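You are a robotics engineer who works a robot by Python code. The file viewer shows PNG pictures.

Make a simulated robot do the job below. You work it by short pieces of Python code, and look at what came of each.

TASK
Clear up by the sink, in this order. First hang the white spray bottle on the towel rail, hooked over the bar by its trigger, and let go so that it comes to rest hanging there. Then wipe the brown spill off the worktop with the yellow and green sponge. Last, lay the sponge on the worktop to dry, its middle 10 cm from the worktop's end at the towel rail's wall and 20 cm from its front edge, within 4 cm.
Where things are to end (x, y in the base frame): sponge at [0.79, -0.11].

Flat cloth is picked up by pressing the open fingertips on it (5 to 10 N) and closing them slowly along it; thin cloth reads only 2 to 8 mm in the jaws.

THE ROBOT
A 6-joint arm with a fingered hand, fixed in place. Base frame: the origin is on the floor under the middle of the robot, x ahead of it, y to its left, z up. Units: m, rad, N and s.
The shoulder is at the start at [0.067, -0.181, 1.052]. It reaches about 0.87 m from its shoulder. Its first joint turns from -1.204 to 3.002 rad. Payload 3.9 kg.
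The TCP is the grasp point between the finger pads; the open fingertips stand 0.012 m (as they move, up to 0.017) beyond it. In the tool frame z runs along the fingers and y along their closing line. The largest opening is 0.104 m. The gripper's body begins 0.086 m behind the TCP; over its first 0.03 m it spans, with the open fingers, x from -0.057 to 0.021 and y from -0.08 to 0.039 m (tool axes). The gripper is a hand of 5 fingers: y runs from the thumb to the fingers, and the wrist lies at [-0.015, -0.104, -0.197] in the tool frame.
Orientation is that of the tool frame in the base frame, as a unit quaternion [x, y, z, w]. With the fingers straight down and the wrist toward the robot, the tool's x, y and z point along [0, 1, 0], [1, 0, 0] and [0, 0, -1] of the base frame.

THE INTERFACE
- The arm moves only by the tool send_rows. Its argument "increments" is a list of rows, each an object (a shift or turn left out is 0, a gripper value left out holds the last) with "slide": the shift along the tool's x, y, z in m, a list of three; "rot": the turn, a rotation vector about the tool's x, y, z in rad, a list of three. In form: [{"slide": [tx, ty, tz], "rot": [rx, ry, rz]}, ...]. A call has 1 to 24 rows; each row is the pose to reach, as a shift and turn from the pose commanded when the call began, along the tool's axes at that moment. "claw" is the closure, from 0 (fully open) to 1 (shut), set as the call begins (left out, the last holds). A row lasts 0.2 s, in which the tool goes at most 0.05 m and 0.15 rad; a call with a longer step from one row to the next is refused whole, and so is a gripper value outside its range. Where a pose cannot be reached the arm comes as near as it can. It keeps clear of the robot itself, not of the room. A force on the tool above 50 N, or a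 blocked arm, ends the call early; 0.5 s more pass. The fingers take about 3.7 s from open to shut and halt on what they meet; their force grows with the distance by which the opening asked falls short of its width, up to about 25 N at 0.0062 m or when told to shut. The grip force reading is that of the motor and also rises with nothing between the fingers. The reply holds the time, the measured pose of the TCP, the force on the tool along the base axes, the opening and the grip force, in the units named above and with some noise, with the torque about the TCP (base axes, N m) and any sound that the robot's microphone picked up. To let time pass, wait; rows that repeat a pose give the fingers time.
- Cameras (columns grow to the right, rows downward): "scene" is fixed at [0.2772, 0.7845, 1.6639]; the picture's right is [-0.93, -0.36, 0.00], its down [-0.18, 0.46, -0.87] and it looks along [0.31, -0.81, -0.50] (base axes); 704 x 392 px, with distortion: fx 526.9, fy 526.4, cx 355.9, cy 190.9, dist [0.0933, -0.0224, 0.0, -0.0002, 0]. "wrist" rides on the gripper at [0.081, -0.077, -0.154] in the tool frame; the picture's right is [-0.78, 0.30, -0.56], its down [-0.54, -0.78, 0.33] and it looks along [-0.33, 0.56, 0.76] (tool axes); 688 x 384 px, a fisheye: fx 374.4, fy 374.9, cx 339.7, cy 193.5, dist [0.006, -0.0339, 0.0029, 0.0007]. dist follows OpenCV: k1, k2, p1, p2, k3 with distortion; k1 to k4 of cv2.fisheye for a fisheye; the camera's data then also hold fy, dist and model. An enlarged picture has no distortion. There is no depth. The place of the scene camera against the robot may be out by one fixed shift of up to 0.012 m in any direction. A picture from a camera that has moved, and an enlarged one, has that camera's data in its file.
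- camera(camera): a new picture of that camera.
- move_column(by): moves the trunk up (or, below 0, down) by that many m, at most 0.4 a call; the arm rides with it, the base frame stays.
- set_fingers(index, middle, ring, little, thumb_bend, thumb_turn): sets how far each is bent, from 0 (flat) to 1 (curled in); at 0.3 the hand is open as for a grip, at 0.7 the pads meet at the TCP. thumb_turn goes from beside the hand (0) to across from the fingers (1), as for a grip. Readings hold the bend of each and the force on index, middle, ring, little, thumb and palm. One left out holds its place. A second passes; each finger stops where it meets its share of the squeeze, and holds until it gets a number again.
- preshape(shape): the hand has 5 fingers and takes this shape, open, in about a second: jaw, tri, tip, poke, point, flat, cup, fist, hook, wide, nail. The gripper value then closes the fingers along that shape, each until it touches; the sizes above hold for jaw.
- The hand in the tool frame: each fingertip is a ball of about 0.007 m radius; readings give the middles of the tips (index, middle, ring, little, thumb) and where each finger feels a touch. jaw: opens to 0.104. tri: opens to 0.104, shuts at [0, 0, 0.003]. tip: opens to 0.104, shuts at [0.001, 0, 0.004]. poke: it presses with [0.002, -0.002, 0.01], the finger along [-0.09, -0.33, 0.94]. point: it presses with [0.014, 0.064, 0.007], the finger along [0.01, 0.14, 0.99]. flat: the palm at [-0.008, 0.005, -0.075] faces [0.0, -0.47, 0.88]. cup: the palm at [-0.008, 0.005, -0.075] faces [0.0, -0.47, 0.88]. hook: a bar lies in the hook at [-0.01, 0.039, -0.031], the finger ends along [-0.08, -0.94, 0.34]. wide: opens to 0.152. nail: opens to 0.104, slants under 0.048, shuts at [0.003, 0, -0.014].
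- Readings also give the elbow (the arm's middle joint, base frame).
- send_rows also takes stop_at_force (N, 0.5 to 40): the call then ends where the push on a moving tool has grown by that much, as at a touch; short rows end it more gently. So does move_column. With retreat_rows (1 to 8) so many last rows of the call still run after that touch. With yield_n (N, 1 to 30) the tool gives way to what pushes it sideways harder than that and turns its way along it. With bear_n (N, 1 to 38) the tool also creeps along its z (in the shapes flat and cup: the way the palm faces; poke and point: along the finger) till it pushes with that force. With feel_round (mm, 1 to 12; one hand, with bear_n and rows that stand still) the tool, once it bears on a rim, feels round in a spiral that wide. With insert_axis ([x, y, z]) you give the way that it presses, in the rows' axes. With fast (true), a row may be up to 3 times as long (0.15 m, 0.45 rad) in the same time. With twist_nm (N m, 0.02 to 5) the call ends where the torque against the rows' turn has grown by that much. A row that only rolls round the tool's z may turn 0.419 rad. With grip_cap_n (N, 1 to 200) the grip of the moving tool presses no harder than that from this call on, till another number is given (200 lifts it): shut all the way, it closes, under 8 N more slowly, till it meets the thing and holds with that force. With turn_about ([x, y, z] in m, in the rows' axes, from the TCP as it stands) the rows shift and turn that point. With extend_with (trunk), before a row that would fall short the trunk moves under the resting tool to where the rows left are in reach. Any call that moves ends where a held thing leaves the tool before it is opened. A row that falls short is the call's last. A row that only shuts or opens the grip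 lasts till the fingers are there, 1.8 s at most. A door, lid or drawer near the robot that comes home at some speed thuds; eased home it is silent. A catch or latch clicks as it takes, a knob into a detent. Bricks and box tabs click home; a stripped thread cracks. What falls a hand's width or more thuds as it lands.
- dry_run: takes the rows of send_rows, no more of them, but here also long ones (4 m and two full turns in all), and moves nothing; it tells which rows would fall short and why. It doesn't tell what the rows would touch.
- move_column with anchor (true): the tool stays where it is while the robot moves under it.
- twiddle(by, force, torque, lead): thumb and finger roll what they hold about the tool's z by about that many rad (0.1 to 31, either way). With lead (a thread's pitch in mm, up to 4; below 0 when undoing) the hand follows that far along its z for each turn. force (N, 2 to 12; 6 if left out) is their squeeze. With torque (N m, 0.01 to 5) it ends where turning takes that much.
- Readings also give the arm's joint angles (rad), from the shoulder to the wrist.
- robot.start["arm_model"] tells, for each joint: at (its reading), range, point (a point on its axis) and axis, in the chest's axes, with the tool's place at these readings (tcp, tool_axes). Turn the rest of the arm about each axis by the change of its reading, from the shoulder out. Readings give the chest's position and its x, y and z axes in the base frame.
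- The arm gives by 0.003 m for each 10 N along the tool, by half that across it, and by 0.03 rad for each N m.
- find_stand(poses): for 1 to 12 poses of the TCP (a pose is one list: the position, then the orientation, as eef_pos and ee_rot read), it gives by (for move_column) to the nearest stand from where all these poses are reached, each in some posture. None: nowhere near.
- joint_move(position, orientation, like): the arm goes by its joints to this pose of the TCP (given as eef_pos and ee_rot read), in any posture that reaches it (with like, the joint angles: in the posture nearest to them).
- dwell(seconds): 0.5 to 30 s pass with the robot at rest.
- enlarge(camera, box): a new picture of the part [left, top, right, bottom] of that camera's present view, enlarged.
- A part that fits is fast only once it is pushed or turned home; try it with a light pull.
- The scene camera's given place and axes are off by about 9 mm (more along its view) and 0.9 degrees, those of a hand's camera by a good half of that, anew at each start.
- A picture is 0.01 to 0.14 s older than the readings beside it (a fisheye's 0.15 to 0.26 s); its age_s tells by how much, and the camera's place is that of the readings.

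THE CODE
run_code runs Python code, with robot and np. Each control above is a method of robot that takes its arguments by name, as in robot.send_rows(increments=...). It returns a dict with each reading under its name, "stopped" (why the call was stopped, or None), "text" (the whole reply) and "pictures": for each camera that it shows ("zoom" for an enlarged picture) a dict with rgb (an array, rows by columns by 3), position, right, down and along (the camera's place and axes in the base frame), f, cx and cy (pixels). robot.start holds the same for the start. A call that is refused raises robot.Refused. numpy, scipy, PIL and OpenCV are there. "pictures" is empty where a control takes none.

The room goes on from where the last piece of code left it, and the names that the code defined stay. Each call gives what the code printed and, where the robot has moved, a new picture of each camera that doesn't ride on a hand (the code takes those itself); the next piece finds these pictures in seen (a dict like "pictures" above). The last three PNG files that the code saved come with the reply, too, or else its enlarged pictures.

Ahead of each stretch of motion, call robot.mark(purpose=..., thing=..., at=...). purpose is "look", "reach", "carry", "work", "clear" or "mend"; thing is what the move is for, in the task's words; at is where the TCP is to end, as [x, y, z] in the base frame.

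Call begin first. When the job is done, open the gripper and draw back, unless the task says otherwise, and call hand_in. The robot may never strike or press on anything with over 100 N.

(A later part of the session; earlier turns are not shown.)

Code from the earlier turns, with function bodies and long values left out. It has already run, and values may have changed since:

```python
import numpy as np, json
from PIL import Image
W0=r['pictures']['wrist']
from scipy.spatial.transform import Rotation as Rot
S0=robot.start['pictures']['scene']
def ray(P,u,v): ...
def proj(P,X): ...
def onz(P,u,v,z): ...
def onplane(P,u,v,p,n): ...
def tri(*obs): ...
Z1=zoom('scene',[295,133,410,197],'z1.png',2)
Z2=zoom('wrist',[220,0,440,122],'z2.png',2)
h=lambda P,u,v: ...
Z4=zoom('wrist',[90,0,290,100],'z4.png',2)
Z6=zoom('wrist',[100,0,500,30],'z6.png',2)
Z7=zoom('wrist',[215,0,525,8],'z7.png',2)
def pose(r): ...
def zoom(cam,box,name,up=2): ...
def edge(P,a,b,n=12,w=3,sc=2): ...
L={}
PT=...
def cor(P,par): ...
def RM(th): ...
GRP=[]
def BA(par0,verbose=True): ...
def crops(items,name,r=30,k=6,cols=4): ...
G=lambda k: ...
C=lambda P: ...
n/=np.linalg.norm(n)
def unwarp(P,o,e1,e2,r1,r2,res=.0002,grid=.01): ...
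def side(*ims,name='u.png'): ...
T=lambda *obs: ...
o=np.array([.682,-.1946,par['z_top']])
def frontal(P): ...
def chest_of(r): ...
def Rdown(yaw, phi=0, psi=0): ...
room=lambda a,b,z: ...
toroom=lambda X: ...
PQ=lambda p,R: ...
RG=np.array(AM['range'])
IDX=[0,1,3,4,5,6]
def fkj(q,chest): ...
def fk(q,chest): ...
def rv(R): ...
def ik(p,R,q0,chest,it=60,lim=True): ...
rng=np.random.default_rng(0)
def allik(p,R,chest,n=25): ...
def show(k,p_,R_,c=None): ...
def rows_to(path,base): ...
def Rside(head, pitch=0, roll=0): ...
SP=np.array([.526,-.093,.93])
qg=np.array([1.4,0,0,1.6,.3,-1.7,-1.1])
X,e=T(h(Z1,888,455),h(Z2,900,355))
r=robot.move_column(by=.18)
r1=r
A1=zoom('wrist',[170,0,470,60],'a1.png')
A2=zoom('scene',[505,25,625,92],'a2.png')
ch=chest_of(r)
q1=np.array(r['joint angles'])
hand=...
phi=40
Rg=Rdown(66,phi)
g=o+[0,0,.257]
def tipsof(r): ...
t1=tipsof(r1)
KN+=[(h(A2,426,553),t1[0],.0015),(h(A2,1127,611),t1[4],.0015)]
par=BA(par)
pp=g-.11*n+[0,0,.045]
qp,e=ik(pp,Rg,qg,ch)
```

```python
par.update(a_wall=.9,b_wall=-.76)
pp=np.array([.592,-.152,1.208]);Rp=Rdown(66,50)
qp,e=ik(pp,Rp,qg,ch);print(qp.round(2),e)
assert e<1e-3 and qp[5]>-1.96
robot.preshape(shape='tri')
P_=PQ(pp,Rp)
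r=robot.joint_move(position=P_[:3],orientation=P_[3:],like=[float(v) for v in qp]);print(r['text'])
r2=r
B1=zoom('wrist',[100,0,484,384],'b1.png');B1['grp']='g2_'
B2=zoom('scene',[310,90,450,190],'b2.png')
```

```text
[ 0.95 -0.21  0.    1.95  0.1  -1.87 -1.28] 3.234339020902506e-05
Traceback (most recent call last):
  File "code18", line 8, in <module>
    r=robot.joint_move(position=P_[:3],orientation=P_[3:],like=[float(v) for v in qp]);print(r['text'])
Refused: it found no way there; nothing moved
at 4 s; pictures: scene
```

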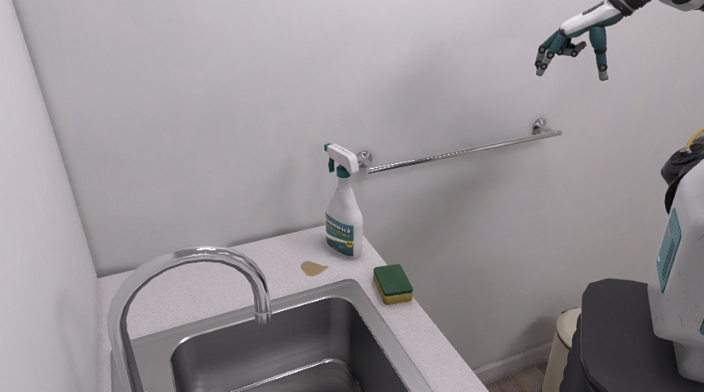

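```python
r=robot.camera(camera='wrist');print(r['text'])
print(robot.find_stand(poses=[P_])['text'], robot.find_stand(poses=[PQ(g,Rdown(66,45))])['text'])
base=pose(r1)
path=[fk(q1+(qp-q1)*t,ch)[:2] for t in np.linspace(0,1,25)[1:]]
print(robot.dry_run(increments=rows_to(path,base))['text'])
print(robot.dry_run(increments=rows_to([(pp,Rp)],base))['text'])
q0=q1
show('pre',pp,Rp);show('g',g,Rdown(66,45))
```

```text
taken
by: 0.0 by: 0.0
would fall short: row 18, 19, 20, 21, 22, 23, 24 (row 18: the arm can't take that pose from this posture; short by 0.009 m and 0.017 rad; another posture of the arm reaches the last pose; with extend_with the robot looks for a place from which the rows are in reach)
fingertips at the last pose, as now bent (base frame): [[0.615, -0.096, 1.202], [0.627, -0.1, 1.215], [0.569, -0.148, 1.263], [0.573, -0.152, 1.274], [0.572, -0.205, 1.209]]
would fall short: row 1 (row 1: joint 2 at its end (1 is at the shoulder); short by 0.296 m and 0.977 rad; another posture of the arm reaches the last pose; with extend_with the robot looks for a place from which the rows are in reach)
fingertips at the last pose, as now bent (base frame): [[0.615, -0.096, 1.202], [0.627, -0.1, 1.215], [0.569, -0.148, 1.263], [0.573, -0.152, 1.274], [0.572, -0.205, 1.209]]
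pre wrist [ 0.42 -0.19  1.35] dist 0.416 by: 0.0
     [ 0.96  0.23  1.82 -2.6   1.71  1.95] elbow [ 0.29 -0.26  1.07]
     [ 0.95 -0.21  1.95  0.1  -1.87 -1.28] elbow [ 0.29 -0.11  1.07]
g wrist [ 0.52 -0.24  1.32] dist 0.513 by: 0.0
     [ 1.05  0.27  1.35 -2.54  1.47  1.78] elbow [ 0.3  -0.27  1.1 ]
     [ 1.04 -0.01  1.55  0.32 -1.62 -1.25] elbow [ 0.31 -0.18  1.09]
at 4 s; pictures: scene
```

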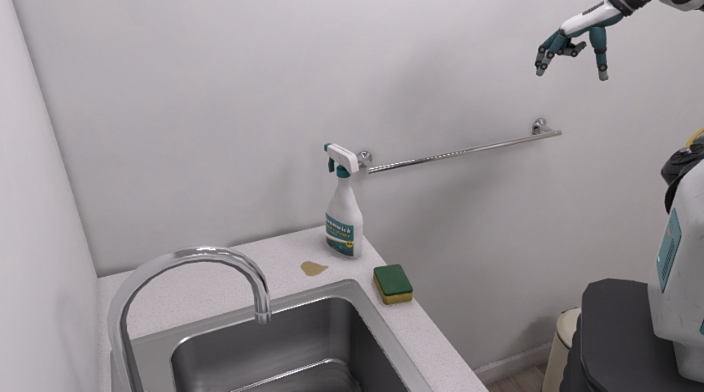

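```python
def camd(q,c):
    p,R,pts,axs=fkj(q,c);cam=p+R@[.081,-.077,-.154];v=cam-pts[4];t=np.clip(v@axs[4],-.08,.206);return np.linalg.norm(v-t*axs[4])
print([round(camd(q1+(qp-q1)*t,ch),3) for t in np.linspace(0,1,25)[1:]])
def detJ(q,c):
    pp_,RR,pts,axs=fkj(q,c);return np.linalg.det(np.r_[np.cross(axs[IDX],pp_-pts[IDX]).T,axs[IDX].T])
print([round(detJ(q1+(qp-q1)*t,ch),4) for t in np.linspace(0,1,25)])
q=q1
for i,(a,b) in enumerate(path):
    q,e=ik(a,b,q,ch);print(i+1,q[IDX].round(2),round(e,3),round(camd(q,ch),3))
qp2,e=ik(pp,Rp,[.96,.23,0,1.82,-2.6,1.71,1.95],ch);print(camd(qp2,ch),detJ(qp2,ch))
```

```text
[np.float64(0.068), np.float64(0.066), np.float64(0.064), np.float64(0.063), np.float64(0.062), np.float64(0.062), np.float64(0.062), np.float64(0.061), np.float64(0.061), np.float64(0.059), np.float64(0.058), np.float64(0.055), np.float64(0.053), np.float64(0.05), np.float64(0.047), np.float64(0.043), np.float64(0.04), np.float64(0.038), np.float64(0.036), np.float64(0.035), np.float64(0.035), np.float64(0.036), np.float64(0.039), np.float64(0.044)]
[np.float64(0.0074), np.float64(0.0065), np.float64(0.0055), np.float64(0.0044), np.float64(0.0032), np.float64(0.002), np.float64(0.0006), np.float64(-0.0009), np.float64(-0.0024), np.float64(-0.004), np.float64(-0.0057), np.float64(-0.0073), np.float64(-0.009), np.float64(-0.0107), np.float64(-0.0123), np.float64(-0.0139), np.float64(-0.0155), np.float64(-0.0169), np.float64(-0.0183), np.float64(-0.0196), np.float64(-0.0208), np.float64(-0.0219), np.float64(-0.0228), np.float64(-0.0235), np.float64(-0.024)]
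1 [ 0.89  2.16  2.21  2.17 -1.38  0.42] 0.0 0.068
2 [ 0.89  2.06  2.2   2.08 -1.4   0.34] 0.0 0.066
3 [ 0.89  1.96  2.19  1.99 -1.42  0.27] 0.0 0.064
4 [ 0.89  1.85  2.18  1.9  -1.44  0.2 ] 0.0 0.063
5 [ 0.89  1.75  2.16  1.81 -1.46  0.12] 0.0 0.062
6 [ 0.89  1.66  2.15  1.72 -1.47  0.05] 0.0 0.062
7 [ 0.84  1.64  2.14  1.67 -1.41 -0.03] 0.0 0.062
8 [ 0.72  1.72  2.13  1.68 -1.22 -0.11] 0.0 0.063
9 [ 0.61  1.8   2.12  1.69 -1.05 -0.17] 0.0 0.064
10 [ 0.5   1.88  2.11  1.69 -0.88 -0.22] 0.0 0.065
11 [ 0.39  1.96  2.11  1.68 -0.73 -0.24] 0.0 0.065
12 [ 0.28  2.03  2.1   1.66 -0.58 -0.24] 0.0 0.065
13 [ 0.18  2.1   2.1   1.59 -0.44 -0.2 ] 0.0 0.064
14 [ 0.09  2.15  2.09  1.46 -0.33 -0.09] 0.0 0.062
15 [-0.    2.19  2.08  1.25 -0.24  0.09] 0.0 0.062
16 [-0.09  2.22  2.06  0.95 -0.17  0.36] 0.0 0.066
17 [-0.18  2.26  2.    0.55 -0.11  0.73] 0.0 0.08
18 [-0.25  2.32  1.87 -0.12 -0.    1.4 ] 0.007 0.115
19 [-0.29  2.39  1.88 -0.15 -0.02  1.45] 0.035 0.117
20 [-0.33  2.47  1.86 -0.33 -0.03  1.67] 0.049 0.128
21 [-0.35  2.57  1.82 -0.62 -0.07  2.03] 0.054 0.143
22 [-0.39  2.57  1.74 -1.52 -0.24  3.  ] 0.088 0.165
23 [-0.4   2.57  1.76 -1.42 -0.26  3.  ] 0.122 0.165
24 [-0.41  2.57  1.78 -1.34 -0.3   3.  ] 0.157 0.165
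0.10106696745723624 0.029170799024019655
at 4 s; pictures: none, as the robot has not moved
```

```python
import time
def dry(path,base): return robot.dry_run(increments=rows_to(path,base))['text'].split('fingertips at')[0].strip()
b1=fk(q1,ch)[:2]
t0=time.time()
for q7 in (-2.5,-2.0,-1.6,-1.25,-.9,-.5,0,.5,1.2,1.9,2.5):
    qa=q1.copy();qa[5]=-.8;qb=qa.copy();qb[6]=q7
    qs=[q1+(qa-q1)*t for t in (.33,.66,1)]+[qa+(qb-qa)*t for t in np.linspace(0,1,10)[1:]]
    for q6 in np.arange(-.9,-2.01,-.1):
        qc=qb.copy();qc[5]=q6;qs.append(qc)
    print(q7,'mindet %.4f'%min(detJ(q,ch) for q in qs),dry([fk(q,ch)[:2] for q in qs],b1)[:200],[round(float(camd(q,ch)),3) for q in qs[12:]])
print(time.time()-t0)
zoom('scene',[540,0,704,60],'a4.png');
Image.fromarray(S0['rgb']).crop((500,30,704,170)).resize((1224,840),Image.LANCZOS).save('a5.png')
```

```text
-2.5 mindet 0.0042 every row is in reach [0.159, 0.159, 0.158, 0.156, 0.155, 0.153, 0.151, 0.15, 0.148, 0.146, 0.144, 0.143]
-2.0 mindet 0.0042 every row is in reach [0.141, 0.138, 0.135, 0.132, 0.128, 0.124, 0.12, 0.116, 0.113, 0.11, 0.107, 0.106]
-1.6 mindet 0.0042 every row is in reach [0.121, 0.117, 0.112, 0.107, 0.102, 0.096, 0.09, 0.084, 0.079, 0.074, 0.071, 0.069]
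-1.25 mindet 0.0042 every row is in reach [0.104, 0.099, 0.094, 0.088, 0.082, 0.075, 0.067, 0.06, 0.052, 0.046, 0.04, 0.036]
-0.9 mindet 0.0042 every row is in reach [0.089, 0.085, 0.081, 0.076, 0.07, 0.064, 0.057, 0.049, 0.041, 0.032, 0.024, 0.015]
-0.5 mindet 0.0042 every row is in reach [0.074, 0.073, 0.071, 0.069, 0.066, 0.062, 0.058, 0.054, 0.049, 0.044, 0.038, 0.033]
0 mindet 0.0042 every row is in reach [0.062, 0.062, 0.062, 0.062, 0.062, 0.062, 0.062, 0.061, 0.061, 0.06, 0.058, 0.056]
0.5 mindet 0.0042 every row is in reach [0.071, 0.071, 0.071, 0.071, 0.071, 0.071, 0.071, 0.071, 0.071, 0.071, 0.071, 0.071]
1.2 mindet 0.0042 every row is in reach [0.104, 0.104, 0.104, 0.104, 0.104, 0.104, 0.104, 0.104, 0.104, 0.104, 0.104, 0.104]
1.9 mindet 0.0042 every row is in reach [0.138, 0.138, 0.138, 0.138, 0.138, 0.138, 0.138, 0.138, 0.138, 0.138, 0.138, 0.138]
2.5 mindet 0.0042 every row is in reach [0.158, 0.158, 0.158, 0.158, 0.158, 0.158, 0.158, 0.158, 0.158, 0.158, 0.158, 0.158]
0.991243839263916
at 4 s; pictures: scene, a4.png, a5.png
```

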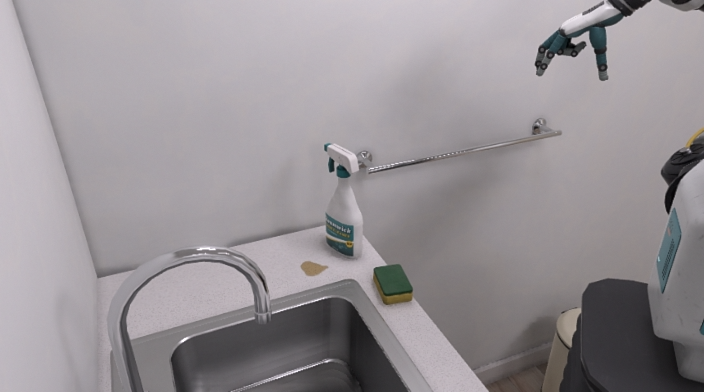

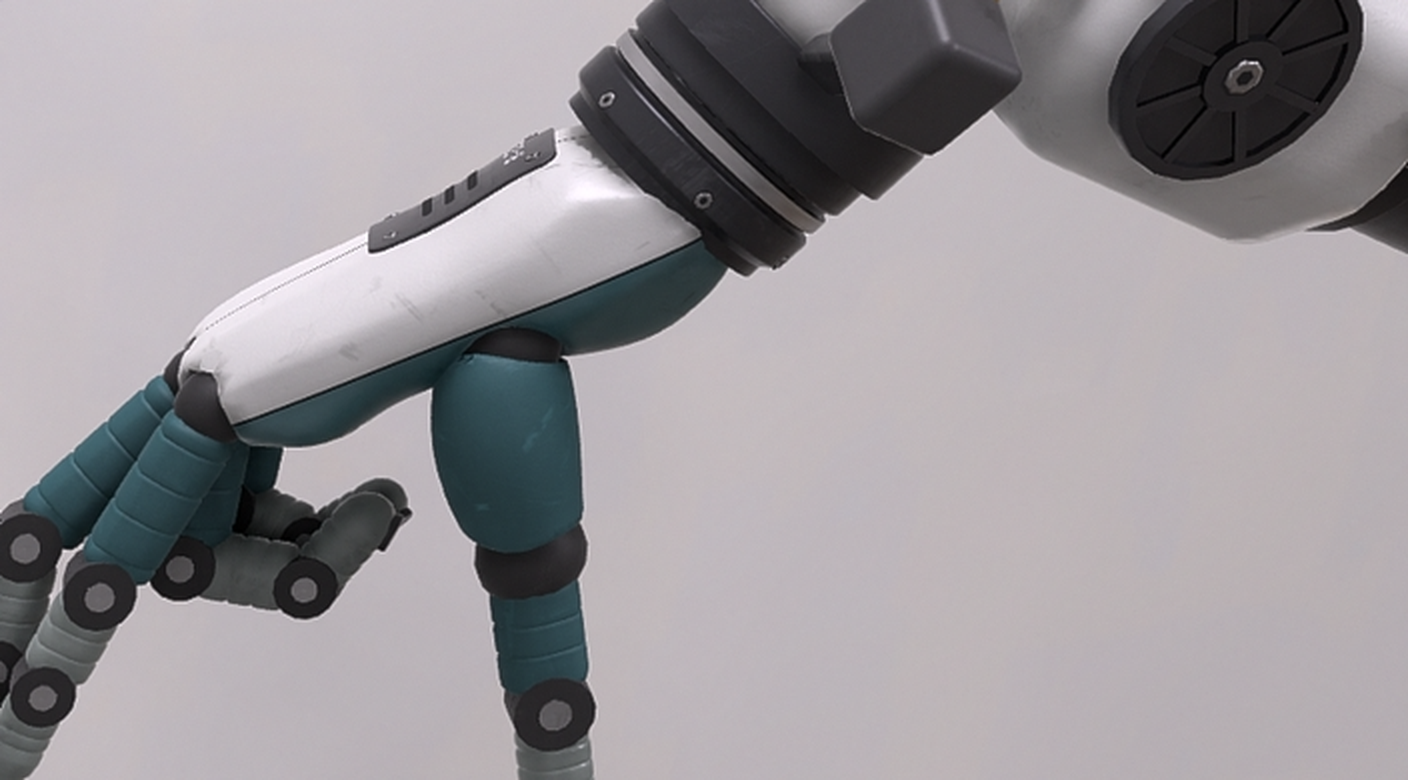

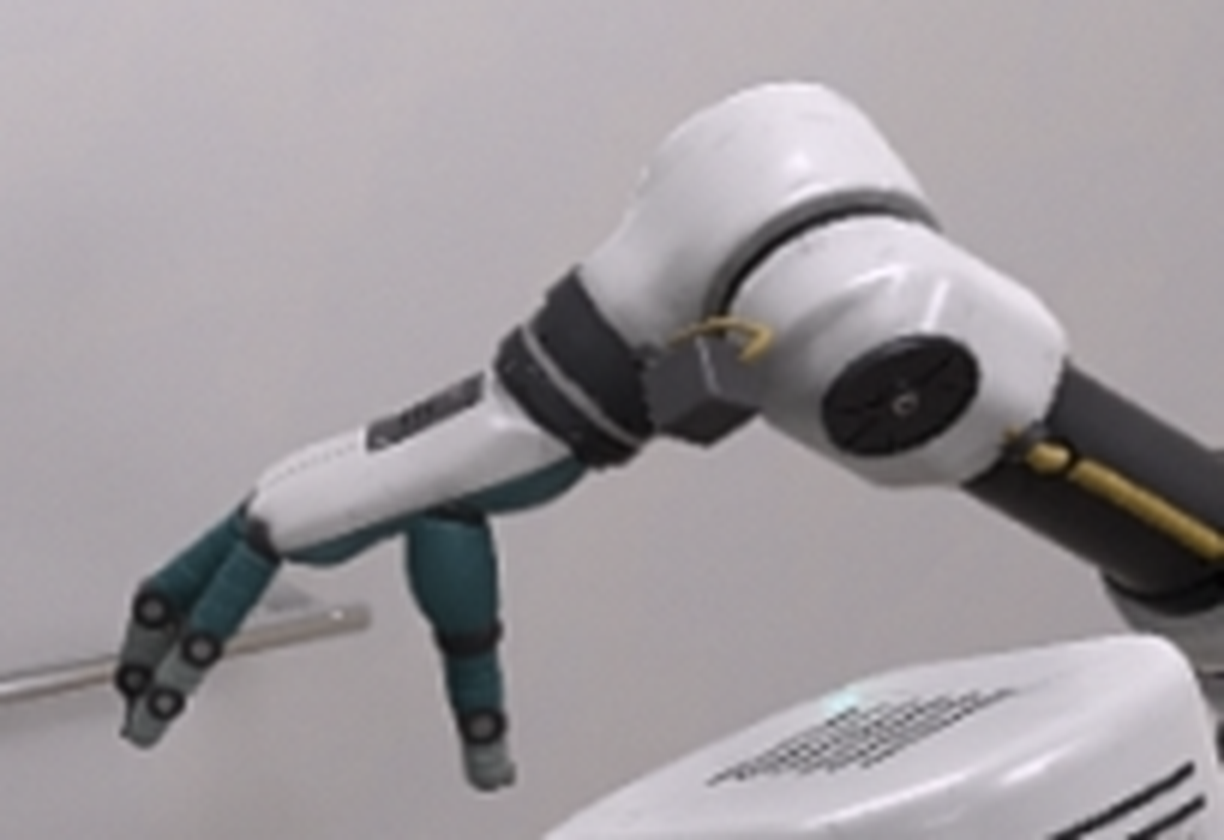

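```python
o=np.array([.686,-.193,par['z_top']]);g=np.array([.680,-.190,1.167])
for phi in (50,57,64):
  for ah in (.16,):
    Rg=Rdown(66,phi);q=qg;print('phi',phi,ah)
    for k,(p_,R_) in dict(pre=(g-.09*n+[0,0,.025],Rg),grasp=(g,Rg),lift=(g+[0,0,.025],Rg),mid=(room(.21,-.61,1.18),Rdown(52,phi)),over=(room(ah,-.63,1.15),Rdown(45,phi)),over2=(room(ah,-.66,1.145),Rdown(45,phi)),hang=(room(ah,-.66,1.095),Rdown(45,phi+9)),back=(room(ah+.02,-.58,1.13),Rdown(45,phi+9)),presp=(SP+[0,0,.06],Rdown(35)),sp=(SP,Rdown(35))).items():
        q,e=ik(p_,R_,q,ch,lim=False);print('  ',k,q[IDX].round(2),round(e,4),round(camd(q,ch),3))
def evalpath(qa,qb):
    Q=[qa+(qb-qa)*t for t in np.linspace(0,1,15)];F=[fk(q,ch) for q in Q];X=np.array([f[0] for f in F])
    d=X[-1]-X[0];d/=np.linalg.norm(d);dev=np.linalg.norm(np.cross(X-X[0],d),axis=1).max()
    return dict(end=toroom(X[-1]).round(3),dev=round(dev,3),minb=round(min(toroom(f[0]+hand@f[1].T)[:,1].min() for f in F),3),camd=round(min(camd(q,ch) for q in Q),3),det=round(detJ(qb,ch),4),z=F[-1][1][:,2].round(2),y=F[-1][1][:,1].round(2))
for qv in ([.8,.6,0,2.25,.7,-1.55,-.7],[.75,.4,0,2.25,.5,-1.55,-.9],[.8,.9,0,2.25,1.0,-1.55,-.5],[.75,.2,0,2.15,.3,-1.55,-1.1]):
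    print(qv,evalpath(q1,np.array(qv)))
```

```text
phi 50 0.16
   pre [ 0.91 -0.2   1.94  0.11 -1.83 -1.29] 0.0001 0.047
   grasp [ 0.98 -0.04  1.62  0.27 -1.57 -1.3 ] 0.0 0.065
   lift [ 1.04 -0.04  1.6   0.27 -1.61 -1.28] 0.0 0.061
   mid [ 0.83  0.16  2.03  0.26 -1.79 -1.07] 0.0 0.037
   over [ 0.69  0.31  2.09  0.29 -1.7  -0.95] 0.0001 0.041
   over2 [ 0.71  0.37  2.    0.34 -1.62 -0.95] 0.0 0.048
   hang [ 0.5   0.33  2.04  0.2  -1.35 -1.03] 0.0 0.07
   back [ 0.56 -0.01  2.22 -0.06 -1.61 -1.2 ] 0.0 0.057
   presp [ 0.61 -0.28  1.86  0.08 -1.88 -0.48] 0.0 0.04
   sp [ 0.5  -0.26  1.81  0.09 -1.73 -0.52] 0.0 0.047
phi 57 0.16
   pre [ 0.85 -0.25  2.    0.04 -1.73 -1.4 ] 0.0 0.061
   grasp [ 0.91 -0.06  1.69  0.22 -1.48 -1.37] 0.0 0.076
   lift [ 0.97 -0.06  1.68  0.22 -1.52 -1.36] 0.0 0.072
   mid [ 0.77  0.12  2.08  0.17 -1.69 -1.16] 0.0 0.049
   over [ 0.63  0.27  2.14  0.19 -1.6  -1.03] 0.0001 0.051
   over2 [ 0.64  0.34  2.04  0.25 -1.52 -1.02] 0.0 0.057
   hang [ 0.43  0.29  2.06  0.11 -1.22 -1.1 ] 0.0 0.081
   back [ 0.49 -0.06  2.25 -0.13 -1.46 -1.31] 0.0 0.073
   presp [ 0.61 -0.28  1.86  0.08 -1.88 -0.48] 0.0 0.04
   sp [ 0.5  -0.26  1.81  0.09 -1.73 -0.52] 0.0 0.047
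phi 64 0.16
   pre [ 0.78 -0.29  2.05 -0.   -1.62 -1.51] 0.0 0.076
   grasp [ 0.84 -0.08  1.75  0.19 -1.37 -1.46] 0.0 0.088
   lift [ 0.9  -0.08  1.74  0.18 -1.42 -1.44] 0.0 0.084
   mid [ 0.7   0.08  2.12  0.1  -1.57 -1.25] 0.0 0.062
   over [ 0.56  0.23  2.17  0.1  -1.49 -1.12] 0.0001 0.063
   over2 [ 0.58  0.31  2.08  0.16 -1.4  -1.09] 0.0 0.068
   hang [ 0.37  0.26  2.06  0.03 -1.08 -1.16] 0.0 0.091
   back [ 0.42 -0.1   2.26 -0.18 -1.3  -1.4 ] 0.0 0.089
   presp [ 0.61 -0.28  1.86  0.08 -1.88 -0.48] 0.0 0.04
   sp [ 0.5  -0.26  1.81  0.09 -1.73 -0.52] 0.0 0.047
[0.8, 0.6, 0, 2.25, 0.7, -1.55, -0.7] {'end': array([ 0.161, -0.599,  1.275]), 'dev': np.float64(0.051), 'minb': np.float64(-0.656), 'camd': np.float64(0.053), 'det': np.float64(-0.0106), 'z': array([ 0.78, -0.35, -0.52]), 'y': array([0.53, 0.81, 0.25])}
[0.75, 0.4, 0, 2.25, 0.5, -1.55, -0.9] {'end': array([ 0.186, -0.597,  1.251]), 'dev': np.float64(0.061), 'minb': np.float64(-0.661), 'camd': np.float64(0.053), 'det': np.float64(-0.0124), 'z': array([ 0.8 , -0.4 , -0.45]), 'y': array([0.53, 0.82, 0.21])}
[0.8, 0.9, 0, 2.25, 1.0, -1.55, -0.5] {'end': array([ 0.115, -0.596,  1.272]), 'dev': np.float64(0.038), 'minb': np.float64(-0.653), 'camd': np.float64(0.056), 'det': np.float64(-0.0077), 'z': array([ 0.67, -0.34, -0.66]), 'y': array([0.58, 0.79, 0.19])}
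[0.75, 0.2, 0, 2.15, 0.3, -1.55, -1.1] {'end': array([ 0.214, -0.609,  1.22 ]), 'dev': np.float64(0.081), 'minb': np.float64(-0.683), 'camd': np.float64(0.055), 'det': np.float64(-0.0168), 'z': array([ 0.77, -0.45, -0.44]), 'y': array([0.56, 0.82, 0.14])}
at 4 s; pictures: none, as the robot has not moved
```

```python
from scipy.spatial.transform import Slerp
from scipy.interpolate import CubicSpline
def jm(p,R,q):
    global cmd
    P_=PQ(p,R);r=robot.joint_move(position=P_[:3],orientation=P_[3:],like=[float(v) for v in q]);cmd=(np.array(p),R);return r
def mkpath(wps,step=.03,astep=.1,ease=True,nmin=2):
    W=[cmd]+list(wps);Ps=np.array([w[0] for w in W]);Rs=Rot.from_matrix([w[1] for w in W])
    d=[max(np.linalg.norm(Ps[i+1]-Ps[i])/step,(Rs[i].inv()*Rs[i+1]).magnitude()/astep,1e-3) for i in range(len(W)-1)]
    s=np.r_[0,np.cumsum(d)];N=max(nmin,int(np.ceil(s[-1])));u=np.linspace(0,1,N+1)[1:]
    if ease:u=.4*u+.6*(3*u*u-2*u**3)
    t=np.clip(u*s[-1],0,s[-1]);return list(zip(CubicSpline(s,Ps,bc_type='natural')(t),Slerp(s,Rs)(t).as_matrix()))
def go(path,**kw):
    global cmd,last
    r=robot.send_rows(increments=rows_to(path,cmd),**kw);last=r
    cmd=pose(r) if (r['stopped'] or 'yield_n' in kw or 'bear_n' in kw) else path[-1]
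    return r
def brief(r):
    print('\n'.join(l for l in r['text'].split('\n') if not l.startswith(('chest','trunk','elbow','shape'))));print('room',toroom(r['eef_pos']),'F room',toroom(r['contact_force']).round(1),'stopped',r['stopped'])
pp=g-.085*n+[0,0,.028];Rp=Rdown(66,58)
qp,e=ik(pp,Rp,qg,ch);ev=evalpath(q1,qp);print(qp,ev)
assert ev['minb']>-.71
try:
    r=jm(pp,Rp,qp)
except robot.Refused as ex:
    print('direct refused',ex)
    qv=np.array([.75,.4,0,2.25,.5,-1.55,-.9]);r=jm(*fk(qv,ch)[:2],qv);brief(r)
    path=mkpath([(pp,Rp)]);d=dry(path,cmd);print(d)
    if d.startswith('every'): r=go(path,claw=.35)
brief(r)
```

```text
[ 0.8525 -0.2394  0.      1.9938  0.0493 -1.711  -1.4074] {'end': array([ 0.316, -0.536,  1.195]), 'dev': np.float64(0.147), 'minb': np.float64(-0.694), 'camd': np.float64(0.048), 'det': np.float64(-0.0237), 'z': array([ 0.77, -0.34, -0.53]), 'y': array([0.41, 0.91, 0.  ])}
direct refused it found no way there; nothing moved
time: 8.9
eef_pos: [0.5527, -0.2892, 1.2514]
ee_rot: [0.292, 0.799, -0.059, 0.522]
contact_force: [-0.6, 0.0, 0.1]
moment: [-0.01, 0.0, -0.02]
finger_gap: 0.1024
gripper_force: 0.0
bend: [0.31, 0.3, 0.95, 0.96, 0.3, 0.97]
finger forces: [0.0, 0.0, 0.1, 0.0, 0.0, 0.0]
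fingertips: [[0.0091, 0.0581, 0.0034], [-0.0094, 0.0598, 0.0035], [-0.0251, -0.0066, -0.0552], [-0.0361, -0.009, -0.0623], [-0.0003, -0.0597, 0.0018]]
joint angles: [-0.192, 2.199, 0.0, 2.11, -0.237, -0.4, 1.264]
room [ 0.1863 -0.5953  1.2514] F room [-0.4  0.4  0.1] stopped None
would fall short: row 3, 4, 5, 6 (row 3: joint 2 at its end (1 is at the shoulder); short by 0.009 m and 0.017 rad; another posture of the arm reaches the last pose; with extend_with the robot looks for a place from which the rows are in reach)
time: 8.9
eef_pos: [0.5527, -0.2892, 1.2514]
ee_rot: [0.292, 0.799, -0.059, 0.522]
contact_force: [-0.6, 0.0, 0.1]
moment: [-0.01, 0.0, -0.02]
finger_gap: 0.1024
gripper_force: 0.0
bend: [0.31, 0.3, 0.95, 0.96, 0.3, 0.97]
finger forces: [0.0, 0.0, 0.1, 0.0, 0.0, 0.0]
fingertips: [[0.0091, 0.0581, 0.0034], [-0.0094, 0.0598, 0.0035], [-0.0251, -0.0066, -0.0552], [-0.0361, -0.009, -0.0623], [-0.0003, -0.0597, 0.0018]]
joint angles: [-0.192, 2.199, 0.0, 2.11, -0.237, -0.4, 1.264]
room [ 0.1863 -0.5953  1.2514] F room [-0.4  0.4  0.1] stopped None
at 9 s; pictures: scene
```

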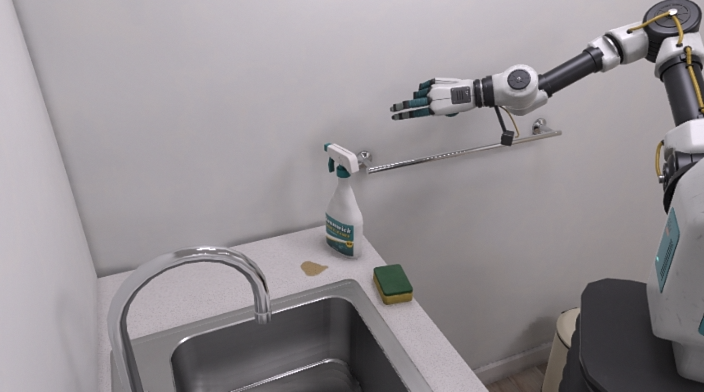

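```python
r2=r;ch=chest_of(r);q2=np.array(r['joint angles']);print(ch)
B1=zoom('wrist',[100,0,484,384],'b1.png');B1['grp']='g2_'
B2=zoom('scene',[370,60,490,128],'b2.png')
t0=time.time();out=[]
for _ in range(400):
    q=np.array([rng.uniform(.4,1.1),rng.uniform(-.3,.2),0,rng.uniform(1.3,2.0),rng.uniform(-.6,.4),rng.uniform(-1.9,-.6),rng.uniform(-1.8,.6)])
    p_,R_,_=fk(q,ch)
    qq=q.copy();qq[4]-=2.7*np.sign(q[4]+.2);qq[5]*=-1;qq[6]+=3.14 if q[6]<0 else -3.14;qq[1]+=.3
    if ik(p_,R_,np.clip(qq,RG[:,0],RG[:,1]),ch,it=25)[1]<.01: continue
    if len(allik(p_,R_,ch,10))>1: continue
    out.append((q,robot.find_stand(poses=[PQ(p_,R_)])['text']))
    if time.time()-t0>60 or len(out)>45:break
for q,t in sorted(out,key=lambda x:x[0][6]):print(q[IDX].round(2),round(camd(q,ch),3),t)
```

```text
(array([-0.0213, -0.0049,  1.2439]), array([[ 0.9995,  0.    ,  0.033 ],
       [ 0.0001,  1.    , -0.0032],
       [-0.033 ,  0.0032,  0.9994]]))
[ 0.69  0.12  1.79 -0.54 -1.85 -1.8 ] 0.09 by: 0.0
[ 0.71 -0.02  1.84 -0.14 -0.99 -1.66] 0.121 by: 0.0
[ 0.5   0.14  1.65 -0.25 -1.51 -1.62] 0.091 by: 0.0
[ 0.69 -0.24  1.39 -0.24 -0.99 -1.57] 0.116 by: 0.0
[ 1.    0.06  1.64 -0.43 -1.7  -1.56] 0.076 by: 0.0
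[ 0.45  0.13  1.94 -0.57 -0.88 -1.44] 0.114 by: 0.0
[ 0.58  0.03  1.51 -0.13 -1.85 -1.28] 0.045 by: 0.0
[ 0.56 -0.19  1.65 -0.44 -1.79 -1.23] 0.045 by: 0.0
[ 0.78  0.    1.38 -0.15 -0.61 -1.13] 0.105 by: 0.0
[ 0.91 -0.16  1.61 -0.19 -1.67 -1.04] 0.045 by: 0.0
[ 0.53  0.02  1.57 -0.34 -1.24 -1.03] 0.077 by: 0.0
[ 0.52 -0.06  1.93 -0.52 -1.5  -1.02] 0.059 by: 0.0
[ 0.85 -0.25  1.75 -0.31 -0.62 -1.01] 0.099 by: 0.0
[ 0.5  -0.13  1.88 -0.44 -1.01 -0.99] 0.088 by: 0.0
[ 0.74 -0.25  1.61 -0.24 -1.02 -0.96] 0.086 by: 0.0
[ 1.08 -0.01  1.58 -0.14 -1.58 -0.88] 0.051 by: 0.0
[ 0.57  0.15  1.42 -0.04 -1.7  -0.88] 0.041 by: 0.0
[ 0.58  0.05  1.85 -0.24 -1.63 -0.87] 0.047 by: 0.0
[ 0.99  0.14  1.35 -0.14 -1.78 -0.87] 0.034 by: 0.0
[ 0.59 -0.22  1.96 -0.57 -0.73 -0.87] 0.091 by: 0.0
[ 0.43 -0.29  1.71 -0.39 -0.87 -0.87] 0.088 by: -0.3
[ 0.72 -0.16  1.33 -0.46 -0.95 -0.77] 0.082 by: 0.0
[ 1.07  0.09  1.32 -0.13 -1.52 -0.7 ] 0.055 by: 0.0
[ 0.61  0.04  1.62 -0.45 -1.64 -0.67] 0.048 by: 0.0
[ 0.76 -0.1   1.86 -0.22 -0.84 -0.61] 0.078 by: 0.0
[ 0.61 -0.01  1.52 -0.19 -1.62 -0.56] 0.051 by: 0.0
[ 0.69 -0.21  1.74 -0.44 -0.74 -0.38] 0.07 by: 0.0
[ 0.96 -0.2   1.84 -0.47 -1.87 -0.27] 0.05 by: 0.0
[ 0.69  0.03  1.99 -0.35 -1.84 -0.21] 0.053 by: 0.0
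[ 1.04 -0.17  1.43 -0.56 -0.93 -0.2 ] 0.064 by: 0.0
[ 0.47 -0.22  1.88 -0.11 -1.11 -0.1 ] 0.062 by: -0.1
[ 0.68 -0.23  1.57 -0.04 -1.33 -0.04] 0.062 by: 0.0
[ 0.94  0.08  1.68 -0.07 -0.85 -0.03] 0.062 by: 0.0
[ 0.9  -0.06  1.66  0.21 -1.53  0.05] 0.062 by: 0.0
[ 1.01  0.16  1.5  -0.5  -0.91  0.08] 0.062 by: 0.0
[ 0.94 -0.1   1.66  0.03 -1.81  0.08] 0.061 by: 0.0
[ 0.62  0.15  1.5  -0.17 -1.43  0.12] 0.062 by: 0.0
[ 0.92 -0.11  1.49 -0.08 -1.87  0.12] 0.061 by: 0.0
[ 0.82 -0.15  1.35 -0.15 -0.86  0.26] 0.064 by: -0.1
[ 0.64 -0.09  1.86 -0.49 -1.86  0.33] 0.065 by: 0.0
[ 0.85 -0.04  1.32 -0.14 -1.59  0.34] 0.066 by: -0.1
[ 1.07 -0.11  1.74 -0.31 -1.16  0.4 ] 0.067 by: 0.0
[ 0.76  0.03  1.36 -0.36 -1.69  0.46] 0.069 by: 0.0
[ 0.77 -0.19  1.87 -0.28 -1.84  0.48] 0.07 by: 0.0
[ 0.83  0.1   1.38 -0.42 -1.15  0.48] 0.07 by: 0.0
[ 0.45 -0.1   1.73 -0.4  -1.02  0.59] 0.074 by: 0.0
at 9 s; pictures: scene, b1.png, b2.png
```

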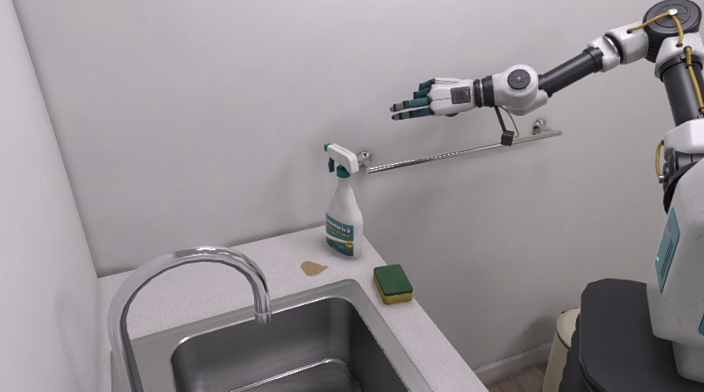

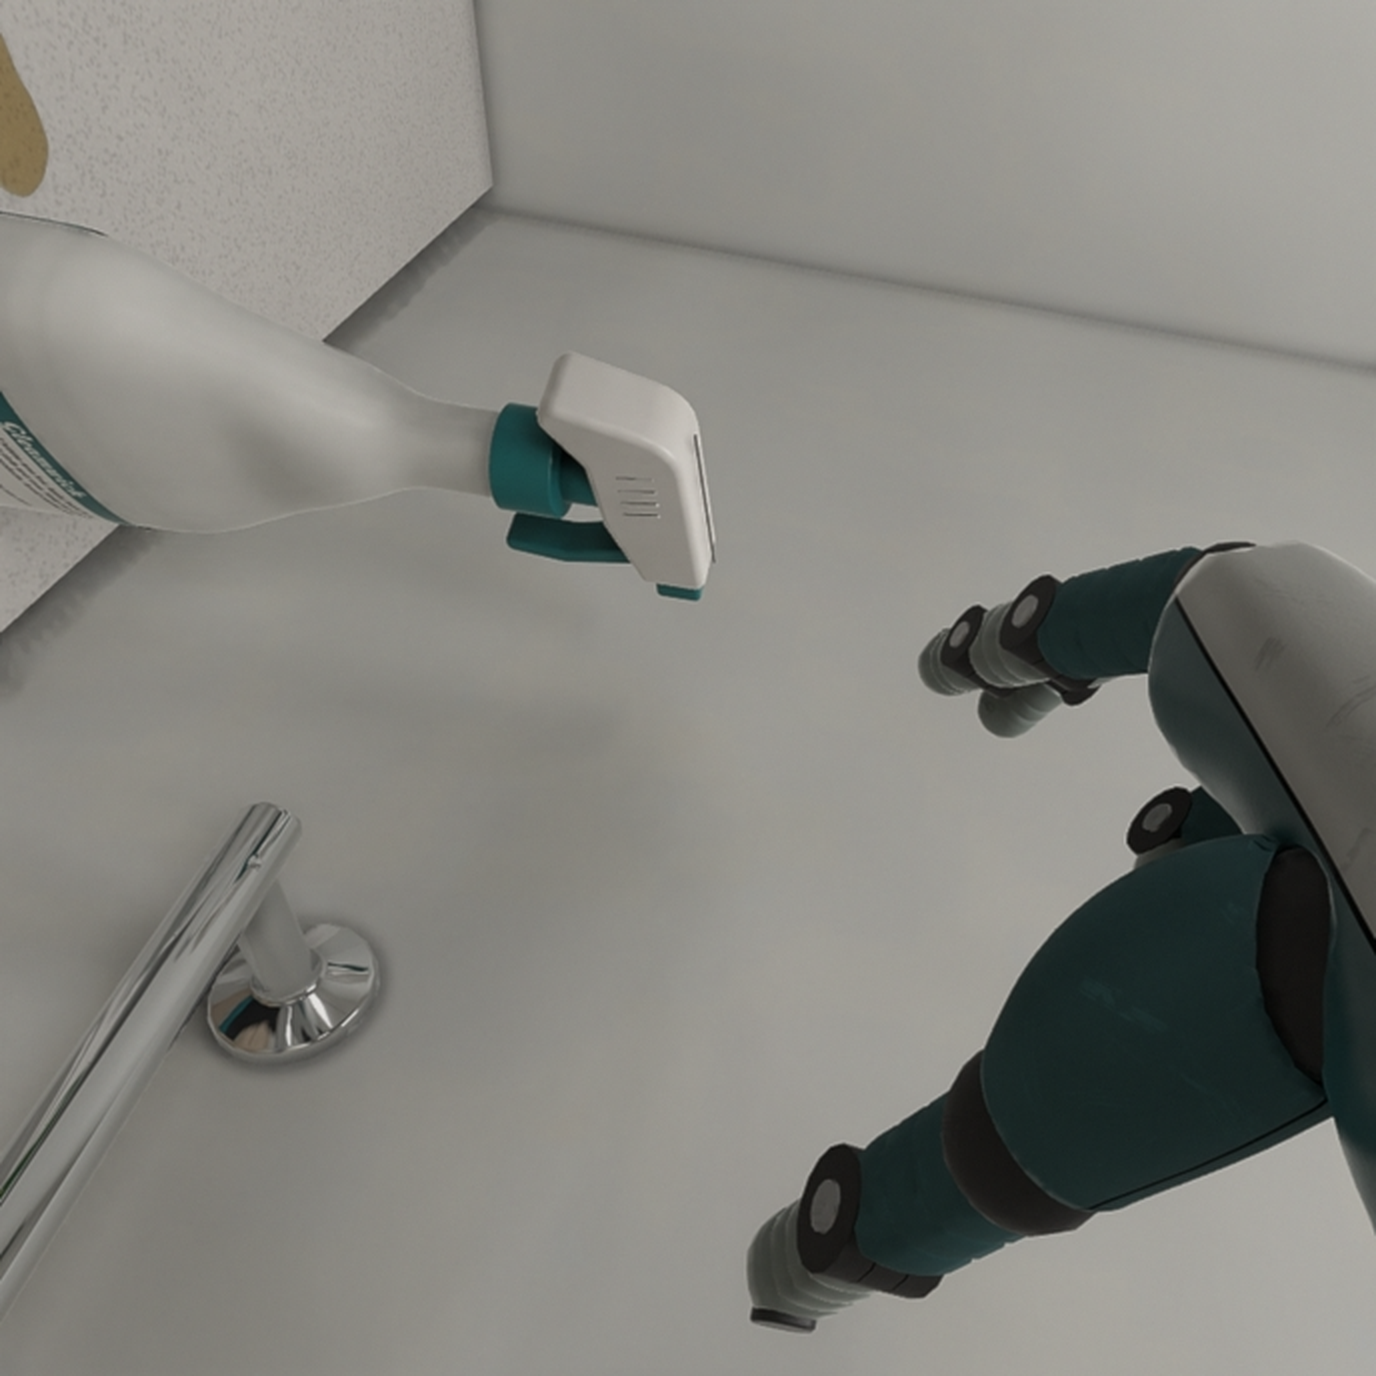

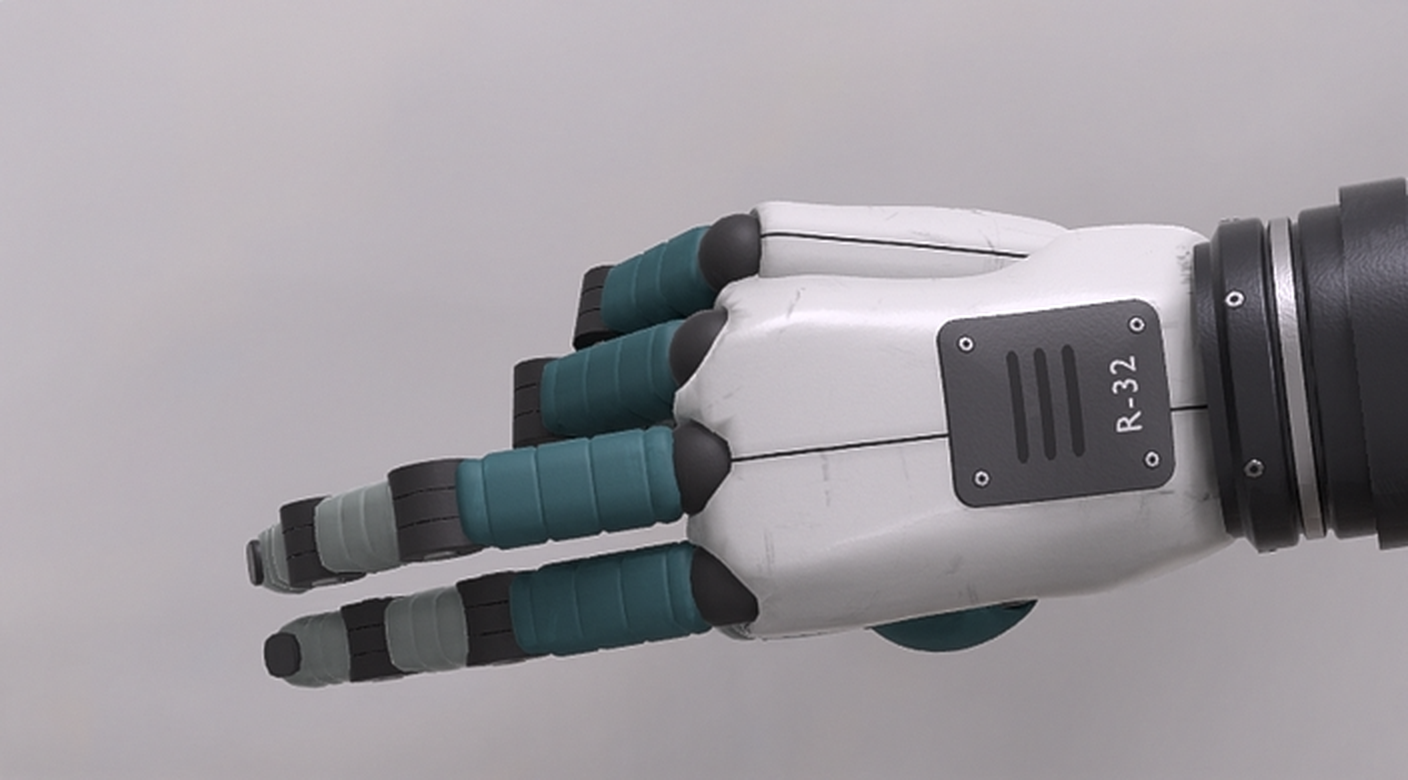

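```python
q0=q2
def listpath(qa,qb,n=9):
    for t in np.linspace(0,1,n):
        a,b,pts=fk(qa+(qb-qa)*t,ch);H=toroom(a+hand@b.T)
        print('   ',toroom(a).round(3),'min b %.3f min z %.3f'%(H[:,1].min(),H[:,2].min()),'elbow',toroom(pts[3]).round(2),'z',b[:,2].round(2))
for nm,(p_,R_) in dict(pre=(pp,Rp),hi=(np.array([.60,-.17,1.24]),Rdown(66,60)),hi2=(np.array([.58,-.12,1.24]),Rdown(80,62))).items():
    for q in allik(p_,R_,ch,40):
        print(nm,q[IDX].round(2),evalpath(q2,q));listpath(q2,q,7)
print(toroom(G('seam_b')),toroom(G('seam_f')))
```

```text
pre [ 0.86  0.23  1.88 -2.64  1.56  1.87] {'end': array([ 0.316, -0.536,  1.195]), 'dev': np.float64(0.062), 'minb': np.float64(-0.646), 'camd': np.float64(0.1), 'det': np.float64(0.0269), 'z': array([ 0.77, -0.35, -0.53]), 'y': array([ 0.41,  0.91, -0.  ])}
    [ 0.188 -0.594  1.253] min b -0.646 min z 1.213 elbow [-0.25 -0.38  1.43] z [ 0.8  -0.4  -0.45]
    [ 0.176 -0.559  1.272] min b -0.625 min z 1.222 elbow [-0.32 -0.39  1.34] z [ 0.91 -0.16 -0.38]
    [ 0.168 -0.537  1.258] min b -0.608 min z 1.196 elbow [-0.33 -0.4   1.24] z [ 0.95 -0.04 -0.31]
    [ 0.18  -0.536  1.225] min b -0.606 min z 1.165 elbow [-0.29 -0.41  1.14] z [ 0.96 -0.03 -0.28]
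    [ 0.215 -0.55   1.195] min b -0.615 min z 1.147 elbow [-0.21 -0.41  1.07] z [ 0.94 -0.11 -0.31]
    [ 0.265 -0.557  1.184] min b -0.620 min z 1.156 elbow [-0.1  -0.4   1.04] z [ 0.89 -0.23 -0.39]
    [ 0.316 -0.536  1.195] min b -0.598 min z 1.169 elbow [ 0.01 -0.38  1.05] z [ 0.77 -0.35 -0.53]
pre [ 0.86 -0.24  1.99  0.05 -1.71 -1.41] {'end': array([ 0.316, -0.536,  1.195]), 'dev': np.float64(0.146), 'minb': np.float64(-0.782), 'camd': np.float64(0.057), 'det': np.float64(-0.0237), 'z': array([ 0.77, -0.34, -0.53]), 'y': array([0.41, 0.91, 0.  ])}
    [ 0.188 -0.594  1.253] min b -0.646 min z 1.213 elbow [-0.25 -0.38  1.43] z [ 0.8  -0.4  -0.45]
    [ 0.102 -0.668  1.319] min b -0.695 min z 1.227 elbow [-0.32 -0.39  1.31] z [ 0.78 -0.6  -0.19]
    [ 0.018 -0.716  1.31 ] min b -0.745 min z 1.207 elbow [-0.32 -0.4   1.19] z [ 0.6  -0.78 -0.15]
    [-0.005 -0.733  1.245] min b -0.779 min z 1.170 elbow [-0.25 -0.39  1.08] z [ 0.44 -0.85 -0.29]
    [ 0.054 -0.714  1.176] min b -0.773 min z 1.133 elbow [-0.13 -0.38  1.01] z [ 0.41 -0.79 -0.46]
    [ 0.177 -0.652  1.152] min b -0.703 min z 1.120 elbow [ 0.   -0.34  1.  ] z [ 0.54 -0.63 -0.56]
    [ 0.316 -0.536  1.195] min b -0.598 min z 1.169 elbow [ 0.12 -0.27  1.05] z [ 0.77 -0.34 -0.53]
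hi [ 0.96 -0.19  1.99  0.09 -1.78 -1.38] {'end': array([ 0.304, -0.544,  1.24 ]), 'dev': np.float64(0.093), 'minb': np.float64(-0.785), 'camd': np.float64(0.05), 'det': np.float64(-0.0234), 'z': array([ 0.79, -0.35, -0.5 ]), 'y': array([0.41, 0.91, 0.  ])}
    [ 0.188 -0.594  1.253] min b -0.646 min z 1.213 elbow [-0.25 -0.38  1.43] z [ 0.8  -0.4  -0.45]
    [ 0.099 -0.669  1.33 ] min b -0.695 min z 1.235 elbow [-0.32 -0.39  1.32] z [ 0.78 -0.6  -0.18]
    [ 0.012 -0.716  1.329] min b -0.744 min z 1.223 elbow [-0.32 -0.4   1.19] z [ 0.59 -0.79 -0.14]
    [-0.014 -0.734  1.27 ] min b -0.780 min z 1.194 elbow [-0.25 -0.4   1.09] z [ 0.43 -0.86 -0.29]
    [ 0.045 -0.719  1.208] min b -0.778 min z 1.163 elbow [-0.13 -0.39  1.03] z [ 0.41 -0.79 -0.45]
    [ 0.168 -0.659  1.192] min b -0.710 min z 1.157 elbow [ 0.   -0.36  1.02] z [ 0.55 -0.63 -0.55]
    [ 0.304 -0.544  1.24 ] min b -0.605 min z 1.214 elbow [ 0.12 -0.3   1.07] z [ 0.79 -0.35 -0.5 ]
hi [ 0.96  0.28  1.86 -2.6   1.61  1.88] {'end': array([ 0.304, -0.544,  1.24 ]), 'dev': np.float64(0.064), 'minb': np.float64(-0.646), 'camd': np.float64(0.099), 'det': np.float64(0.0276), 'z': array([ 0.79, -0.35, -0.5 ]), 'y': array([0.41, 0.91, 0.  ])}
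    [ 0.188 -0.594  1.253] min b -0.646 min z 1.213 elbow [-0.25 -0.38  1.43] z [ 0.8  -0.4  -0.45]
    [ 0.176 -0.559  1.28 ] min b -0.625 min z 1.229 elbow [-0.32 -0.39  1.34] z [ 0.91 -0.16 -0.37]
    [ 0.166 -0.538  1.273] min b -0.608 min z 1.209 elbow [-0.33 -0.4   1.24] z [ 0.95 -0.04 -0.29]
    [ 0.176 -0.539  1.247] min b -0.608 min z 1.184 elbow [-0.29 -0.41  1.15] z [ 0.96 -0.03 -0.27]
    [ 0.209 -0.555  1.225] min b -0.620 min z 1.173 elbow [-0.21 -0.42  1.09] z [ 0.95 -0.11 -0.29]
    [ 0.256 -0.565  1.221] min b -0.626 min z 1.189 elbow [-0.1  -0.42  1.06] z [ 0.9  -0.24 -0.37]
    [ 0.304 -0.544  1.24 ] min b -0.605 min z 1.214 elbow [ 0.01 -0.4   1.08] z [ 0.79 -0.35 -0.5 ]
hi2 [ 0.93 -0.21  2.08  0.3  -1.85 -1.45] {'end': array([ 0.325, -0.495,  1.24 ]), 'dev': np.float64(0.086), 'minb': np.float64(-0.773), 'camd': np.float64(0.048), 'det': np.float64(-0.0199), 'z': array([ 0.87, -0.15, -0.47]), 'y': array([0.17, 0.98, 0.  ])}
    [ 0.188 -0.594  1.253] min b -0.646 min z 1.213 elbow [-0.25 -0.38  1.43] z [ 0.8  -0.4  -0.45]
    [ 0.1   -0.667  1.322] min b -0.693 min z 1.233 elbow [-0.32 -0.39  1.32] z [ 0.77 -0.6  -0.21]
    [ 0.018 -0.711  1.311] min b -0.744 min z 1.218 elbow [-0.32 -0.4   1.19] z [ 0.6  -0.78 -0.21]
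    [ 0.003 -0.723  1.246] min b -0.773 min z 1.187 elbow [-0.25 -0.4   1.08] z [ 0.47 -0.81 -0.36]
    [ 0.073 -0.696  1.187] min b -0.755 min z 1.145 elbow [-0.13 -0.39  1.02] z [ 0.48 -0.71 -0.52]
    [ 0.199 -0.623  1.181] min b -0.668 min z 1.147 elbow [ 0.   -0.35  1.02] z [ 0.65 -0.5  -0.57]
    [ 0.325 -0.495  1.24 ] min b -0.564 min z 1.214 elbow [ 0.12 -0.28  1.06] z [ 0.87 -0.15 -0.47]
hi2 [ 0.93  0.25  1.88 -2.41  1.59  1.76] {'end': array([ 0.325, -0.495,  1.24 ]), 'dev': np.float64(0.065), 'minb': np.float64(-0.646), 'camd': np.float64(0.09), 'det': np.float64(0.0267), 'z': array([ 0.87, -0.15, -0.47]), 'y': array([0.17, 0.98, 0.  ])}
    [ 0.188 -0.594  1.253] min b -0.646 min z 1.213 elbow [-0.25 -0.38  1.43] z [ 0.8  -0.4  -0.45]
    [ 0.176 -0.56   1.278] min b -0.626 min z 1.229 elbow [-0.32 -0.39  1.34] z [ 0.91 -0.16 -0.38]
    [ 0.168 -0.534  1.273] min b -0.606 min z 1.209 elbow [-0.33 -0.4   1.24] z [ 0.95 -0.01 -0.31]
    [ 0.18  -0.525  1.249] min b -0.597 min z 1.184 elbow [-0.29 -0.41  1.15] z [ 0.96  0.04 -0.27]
    [ 0.217 -0.527  1.227] min b -0.597 min z 1.171 elbow [-0.21 -0.42  1.08] z [ 0.96  0.01 -0.29]
    [ 0.27  -0.523  1.222] min b -0.592 min z 1.186 elbow [-0.1  -0.41  1.05] z [ 0.93 -0.07 -0.35]
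    [ 0.325 -0.495  1.24 ] min b -0.564 min z 1.214 elbow [ 0.02 -0.39  1.07] z [ 0.87 -0.15 -0.47]
[ 0.3397 -0.5967  1.1775] [ 0.3637 -0.6593  1.1793]
at 9 s; pictures: none, as the robot has not moved
```

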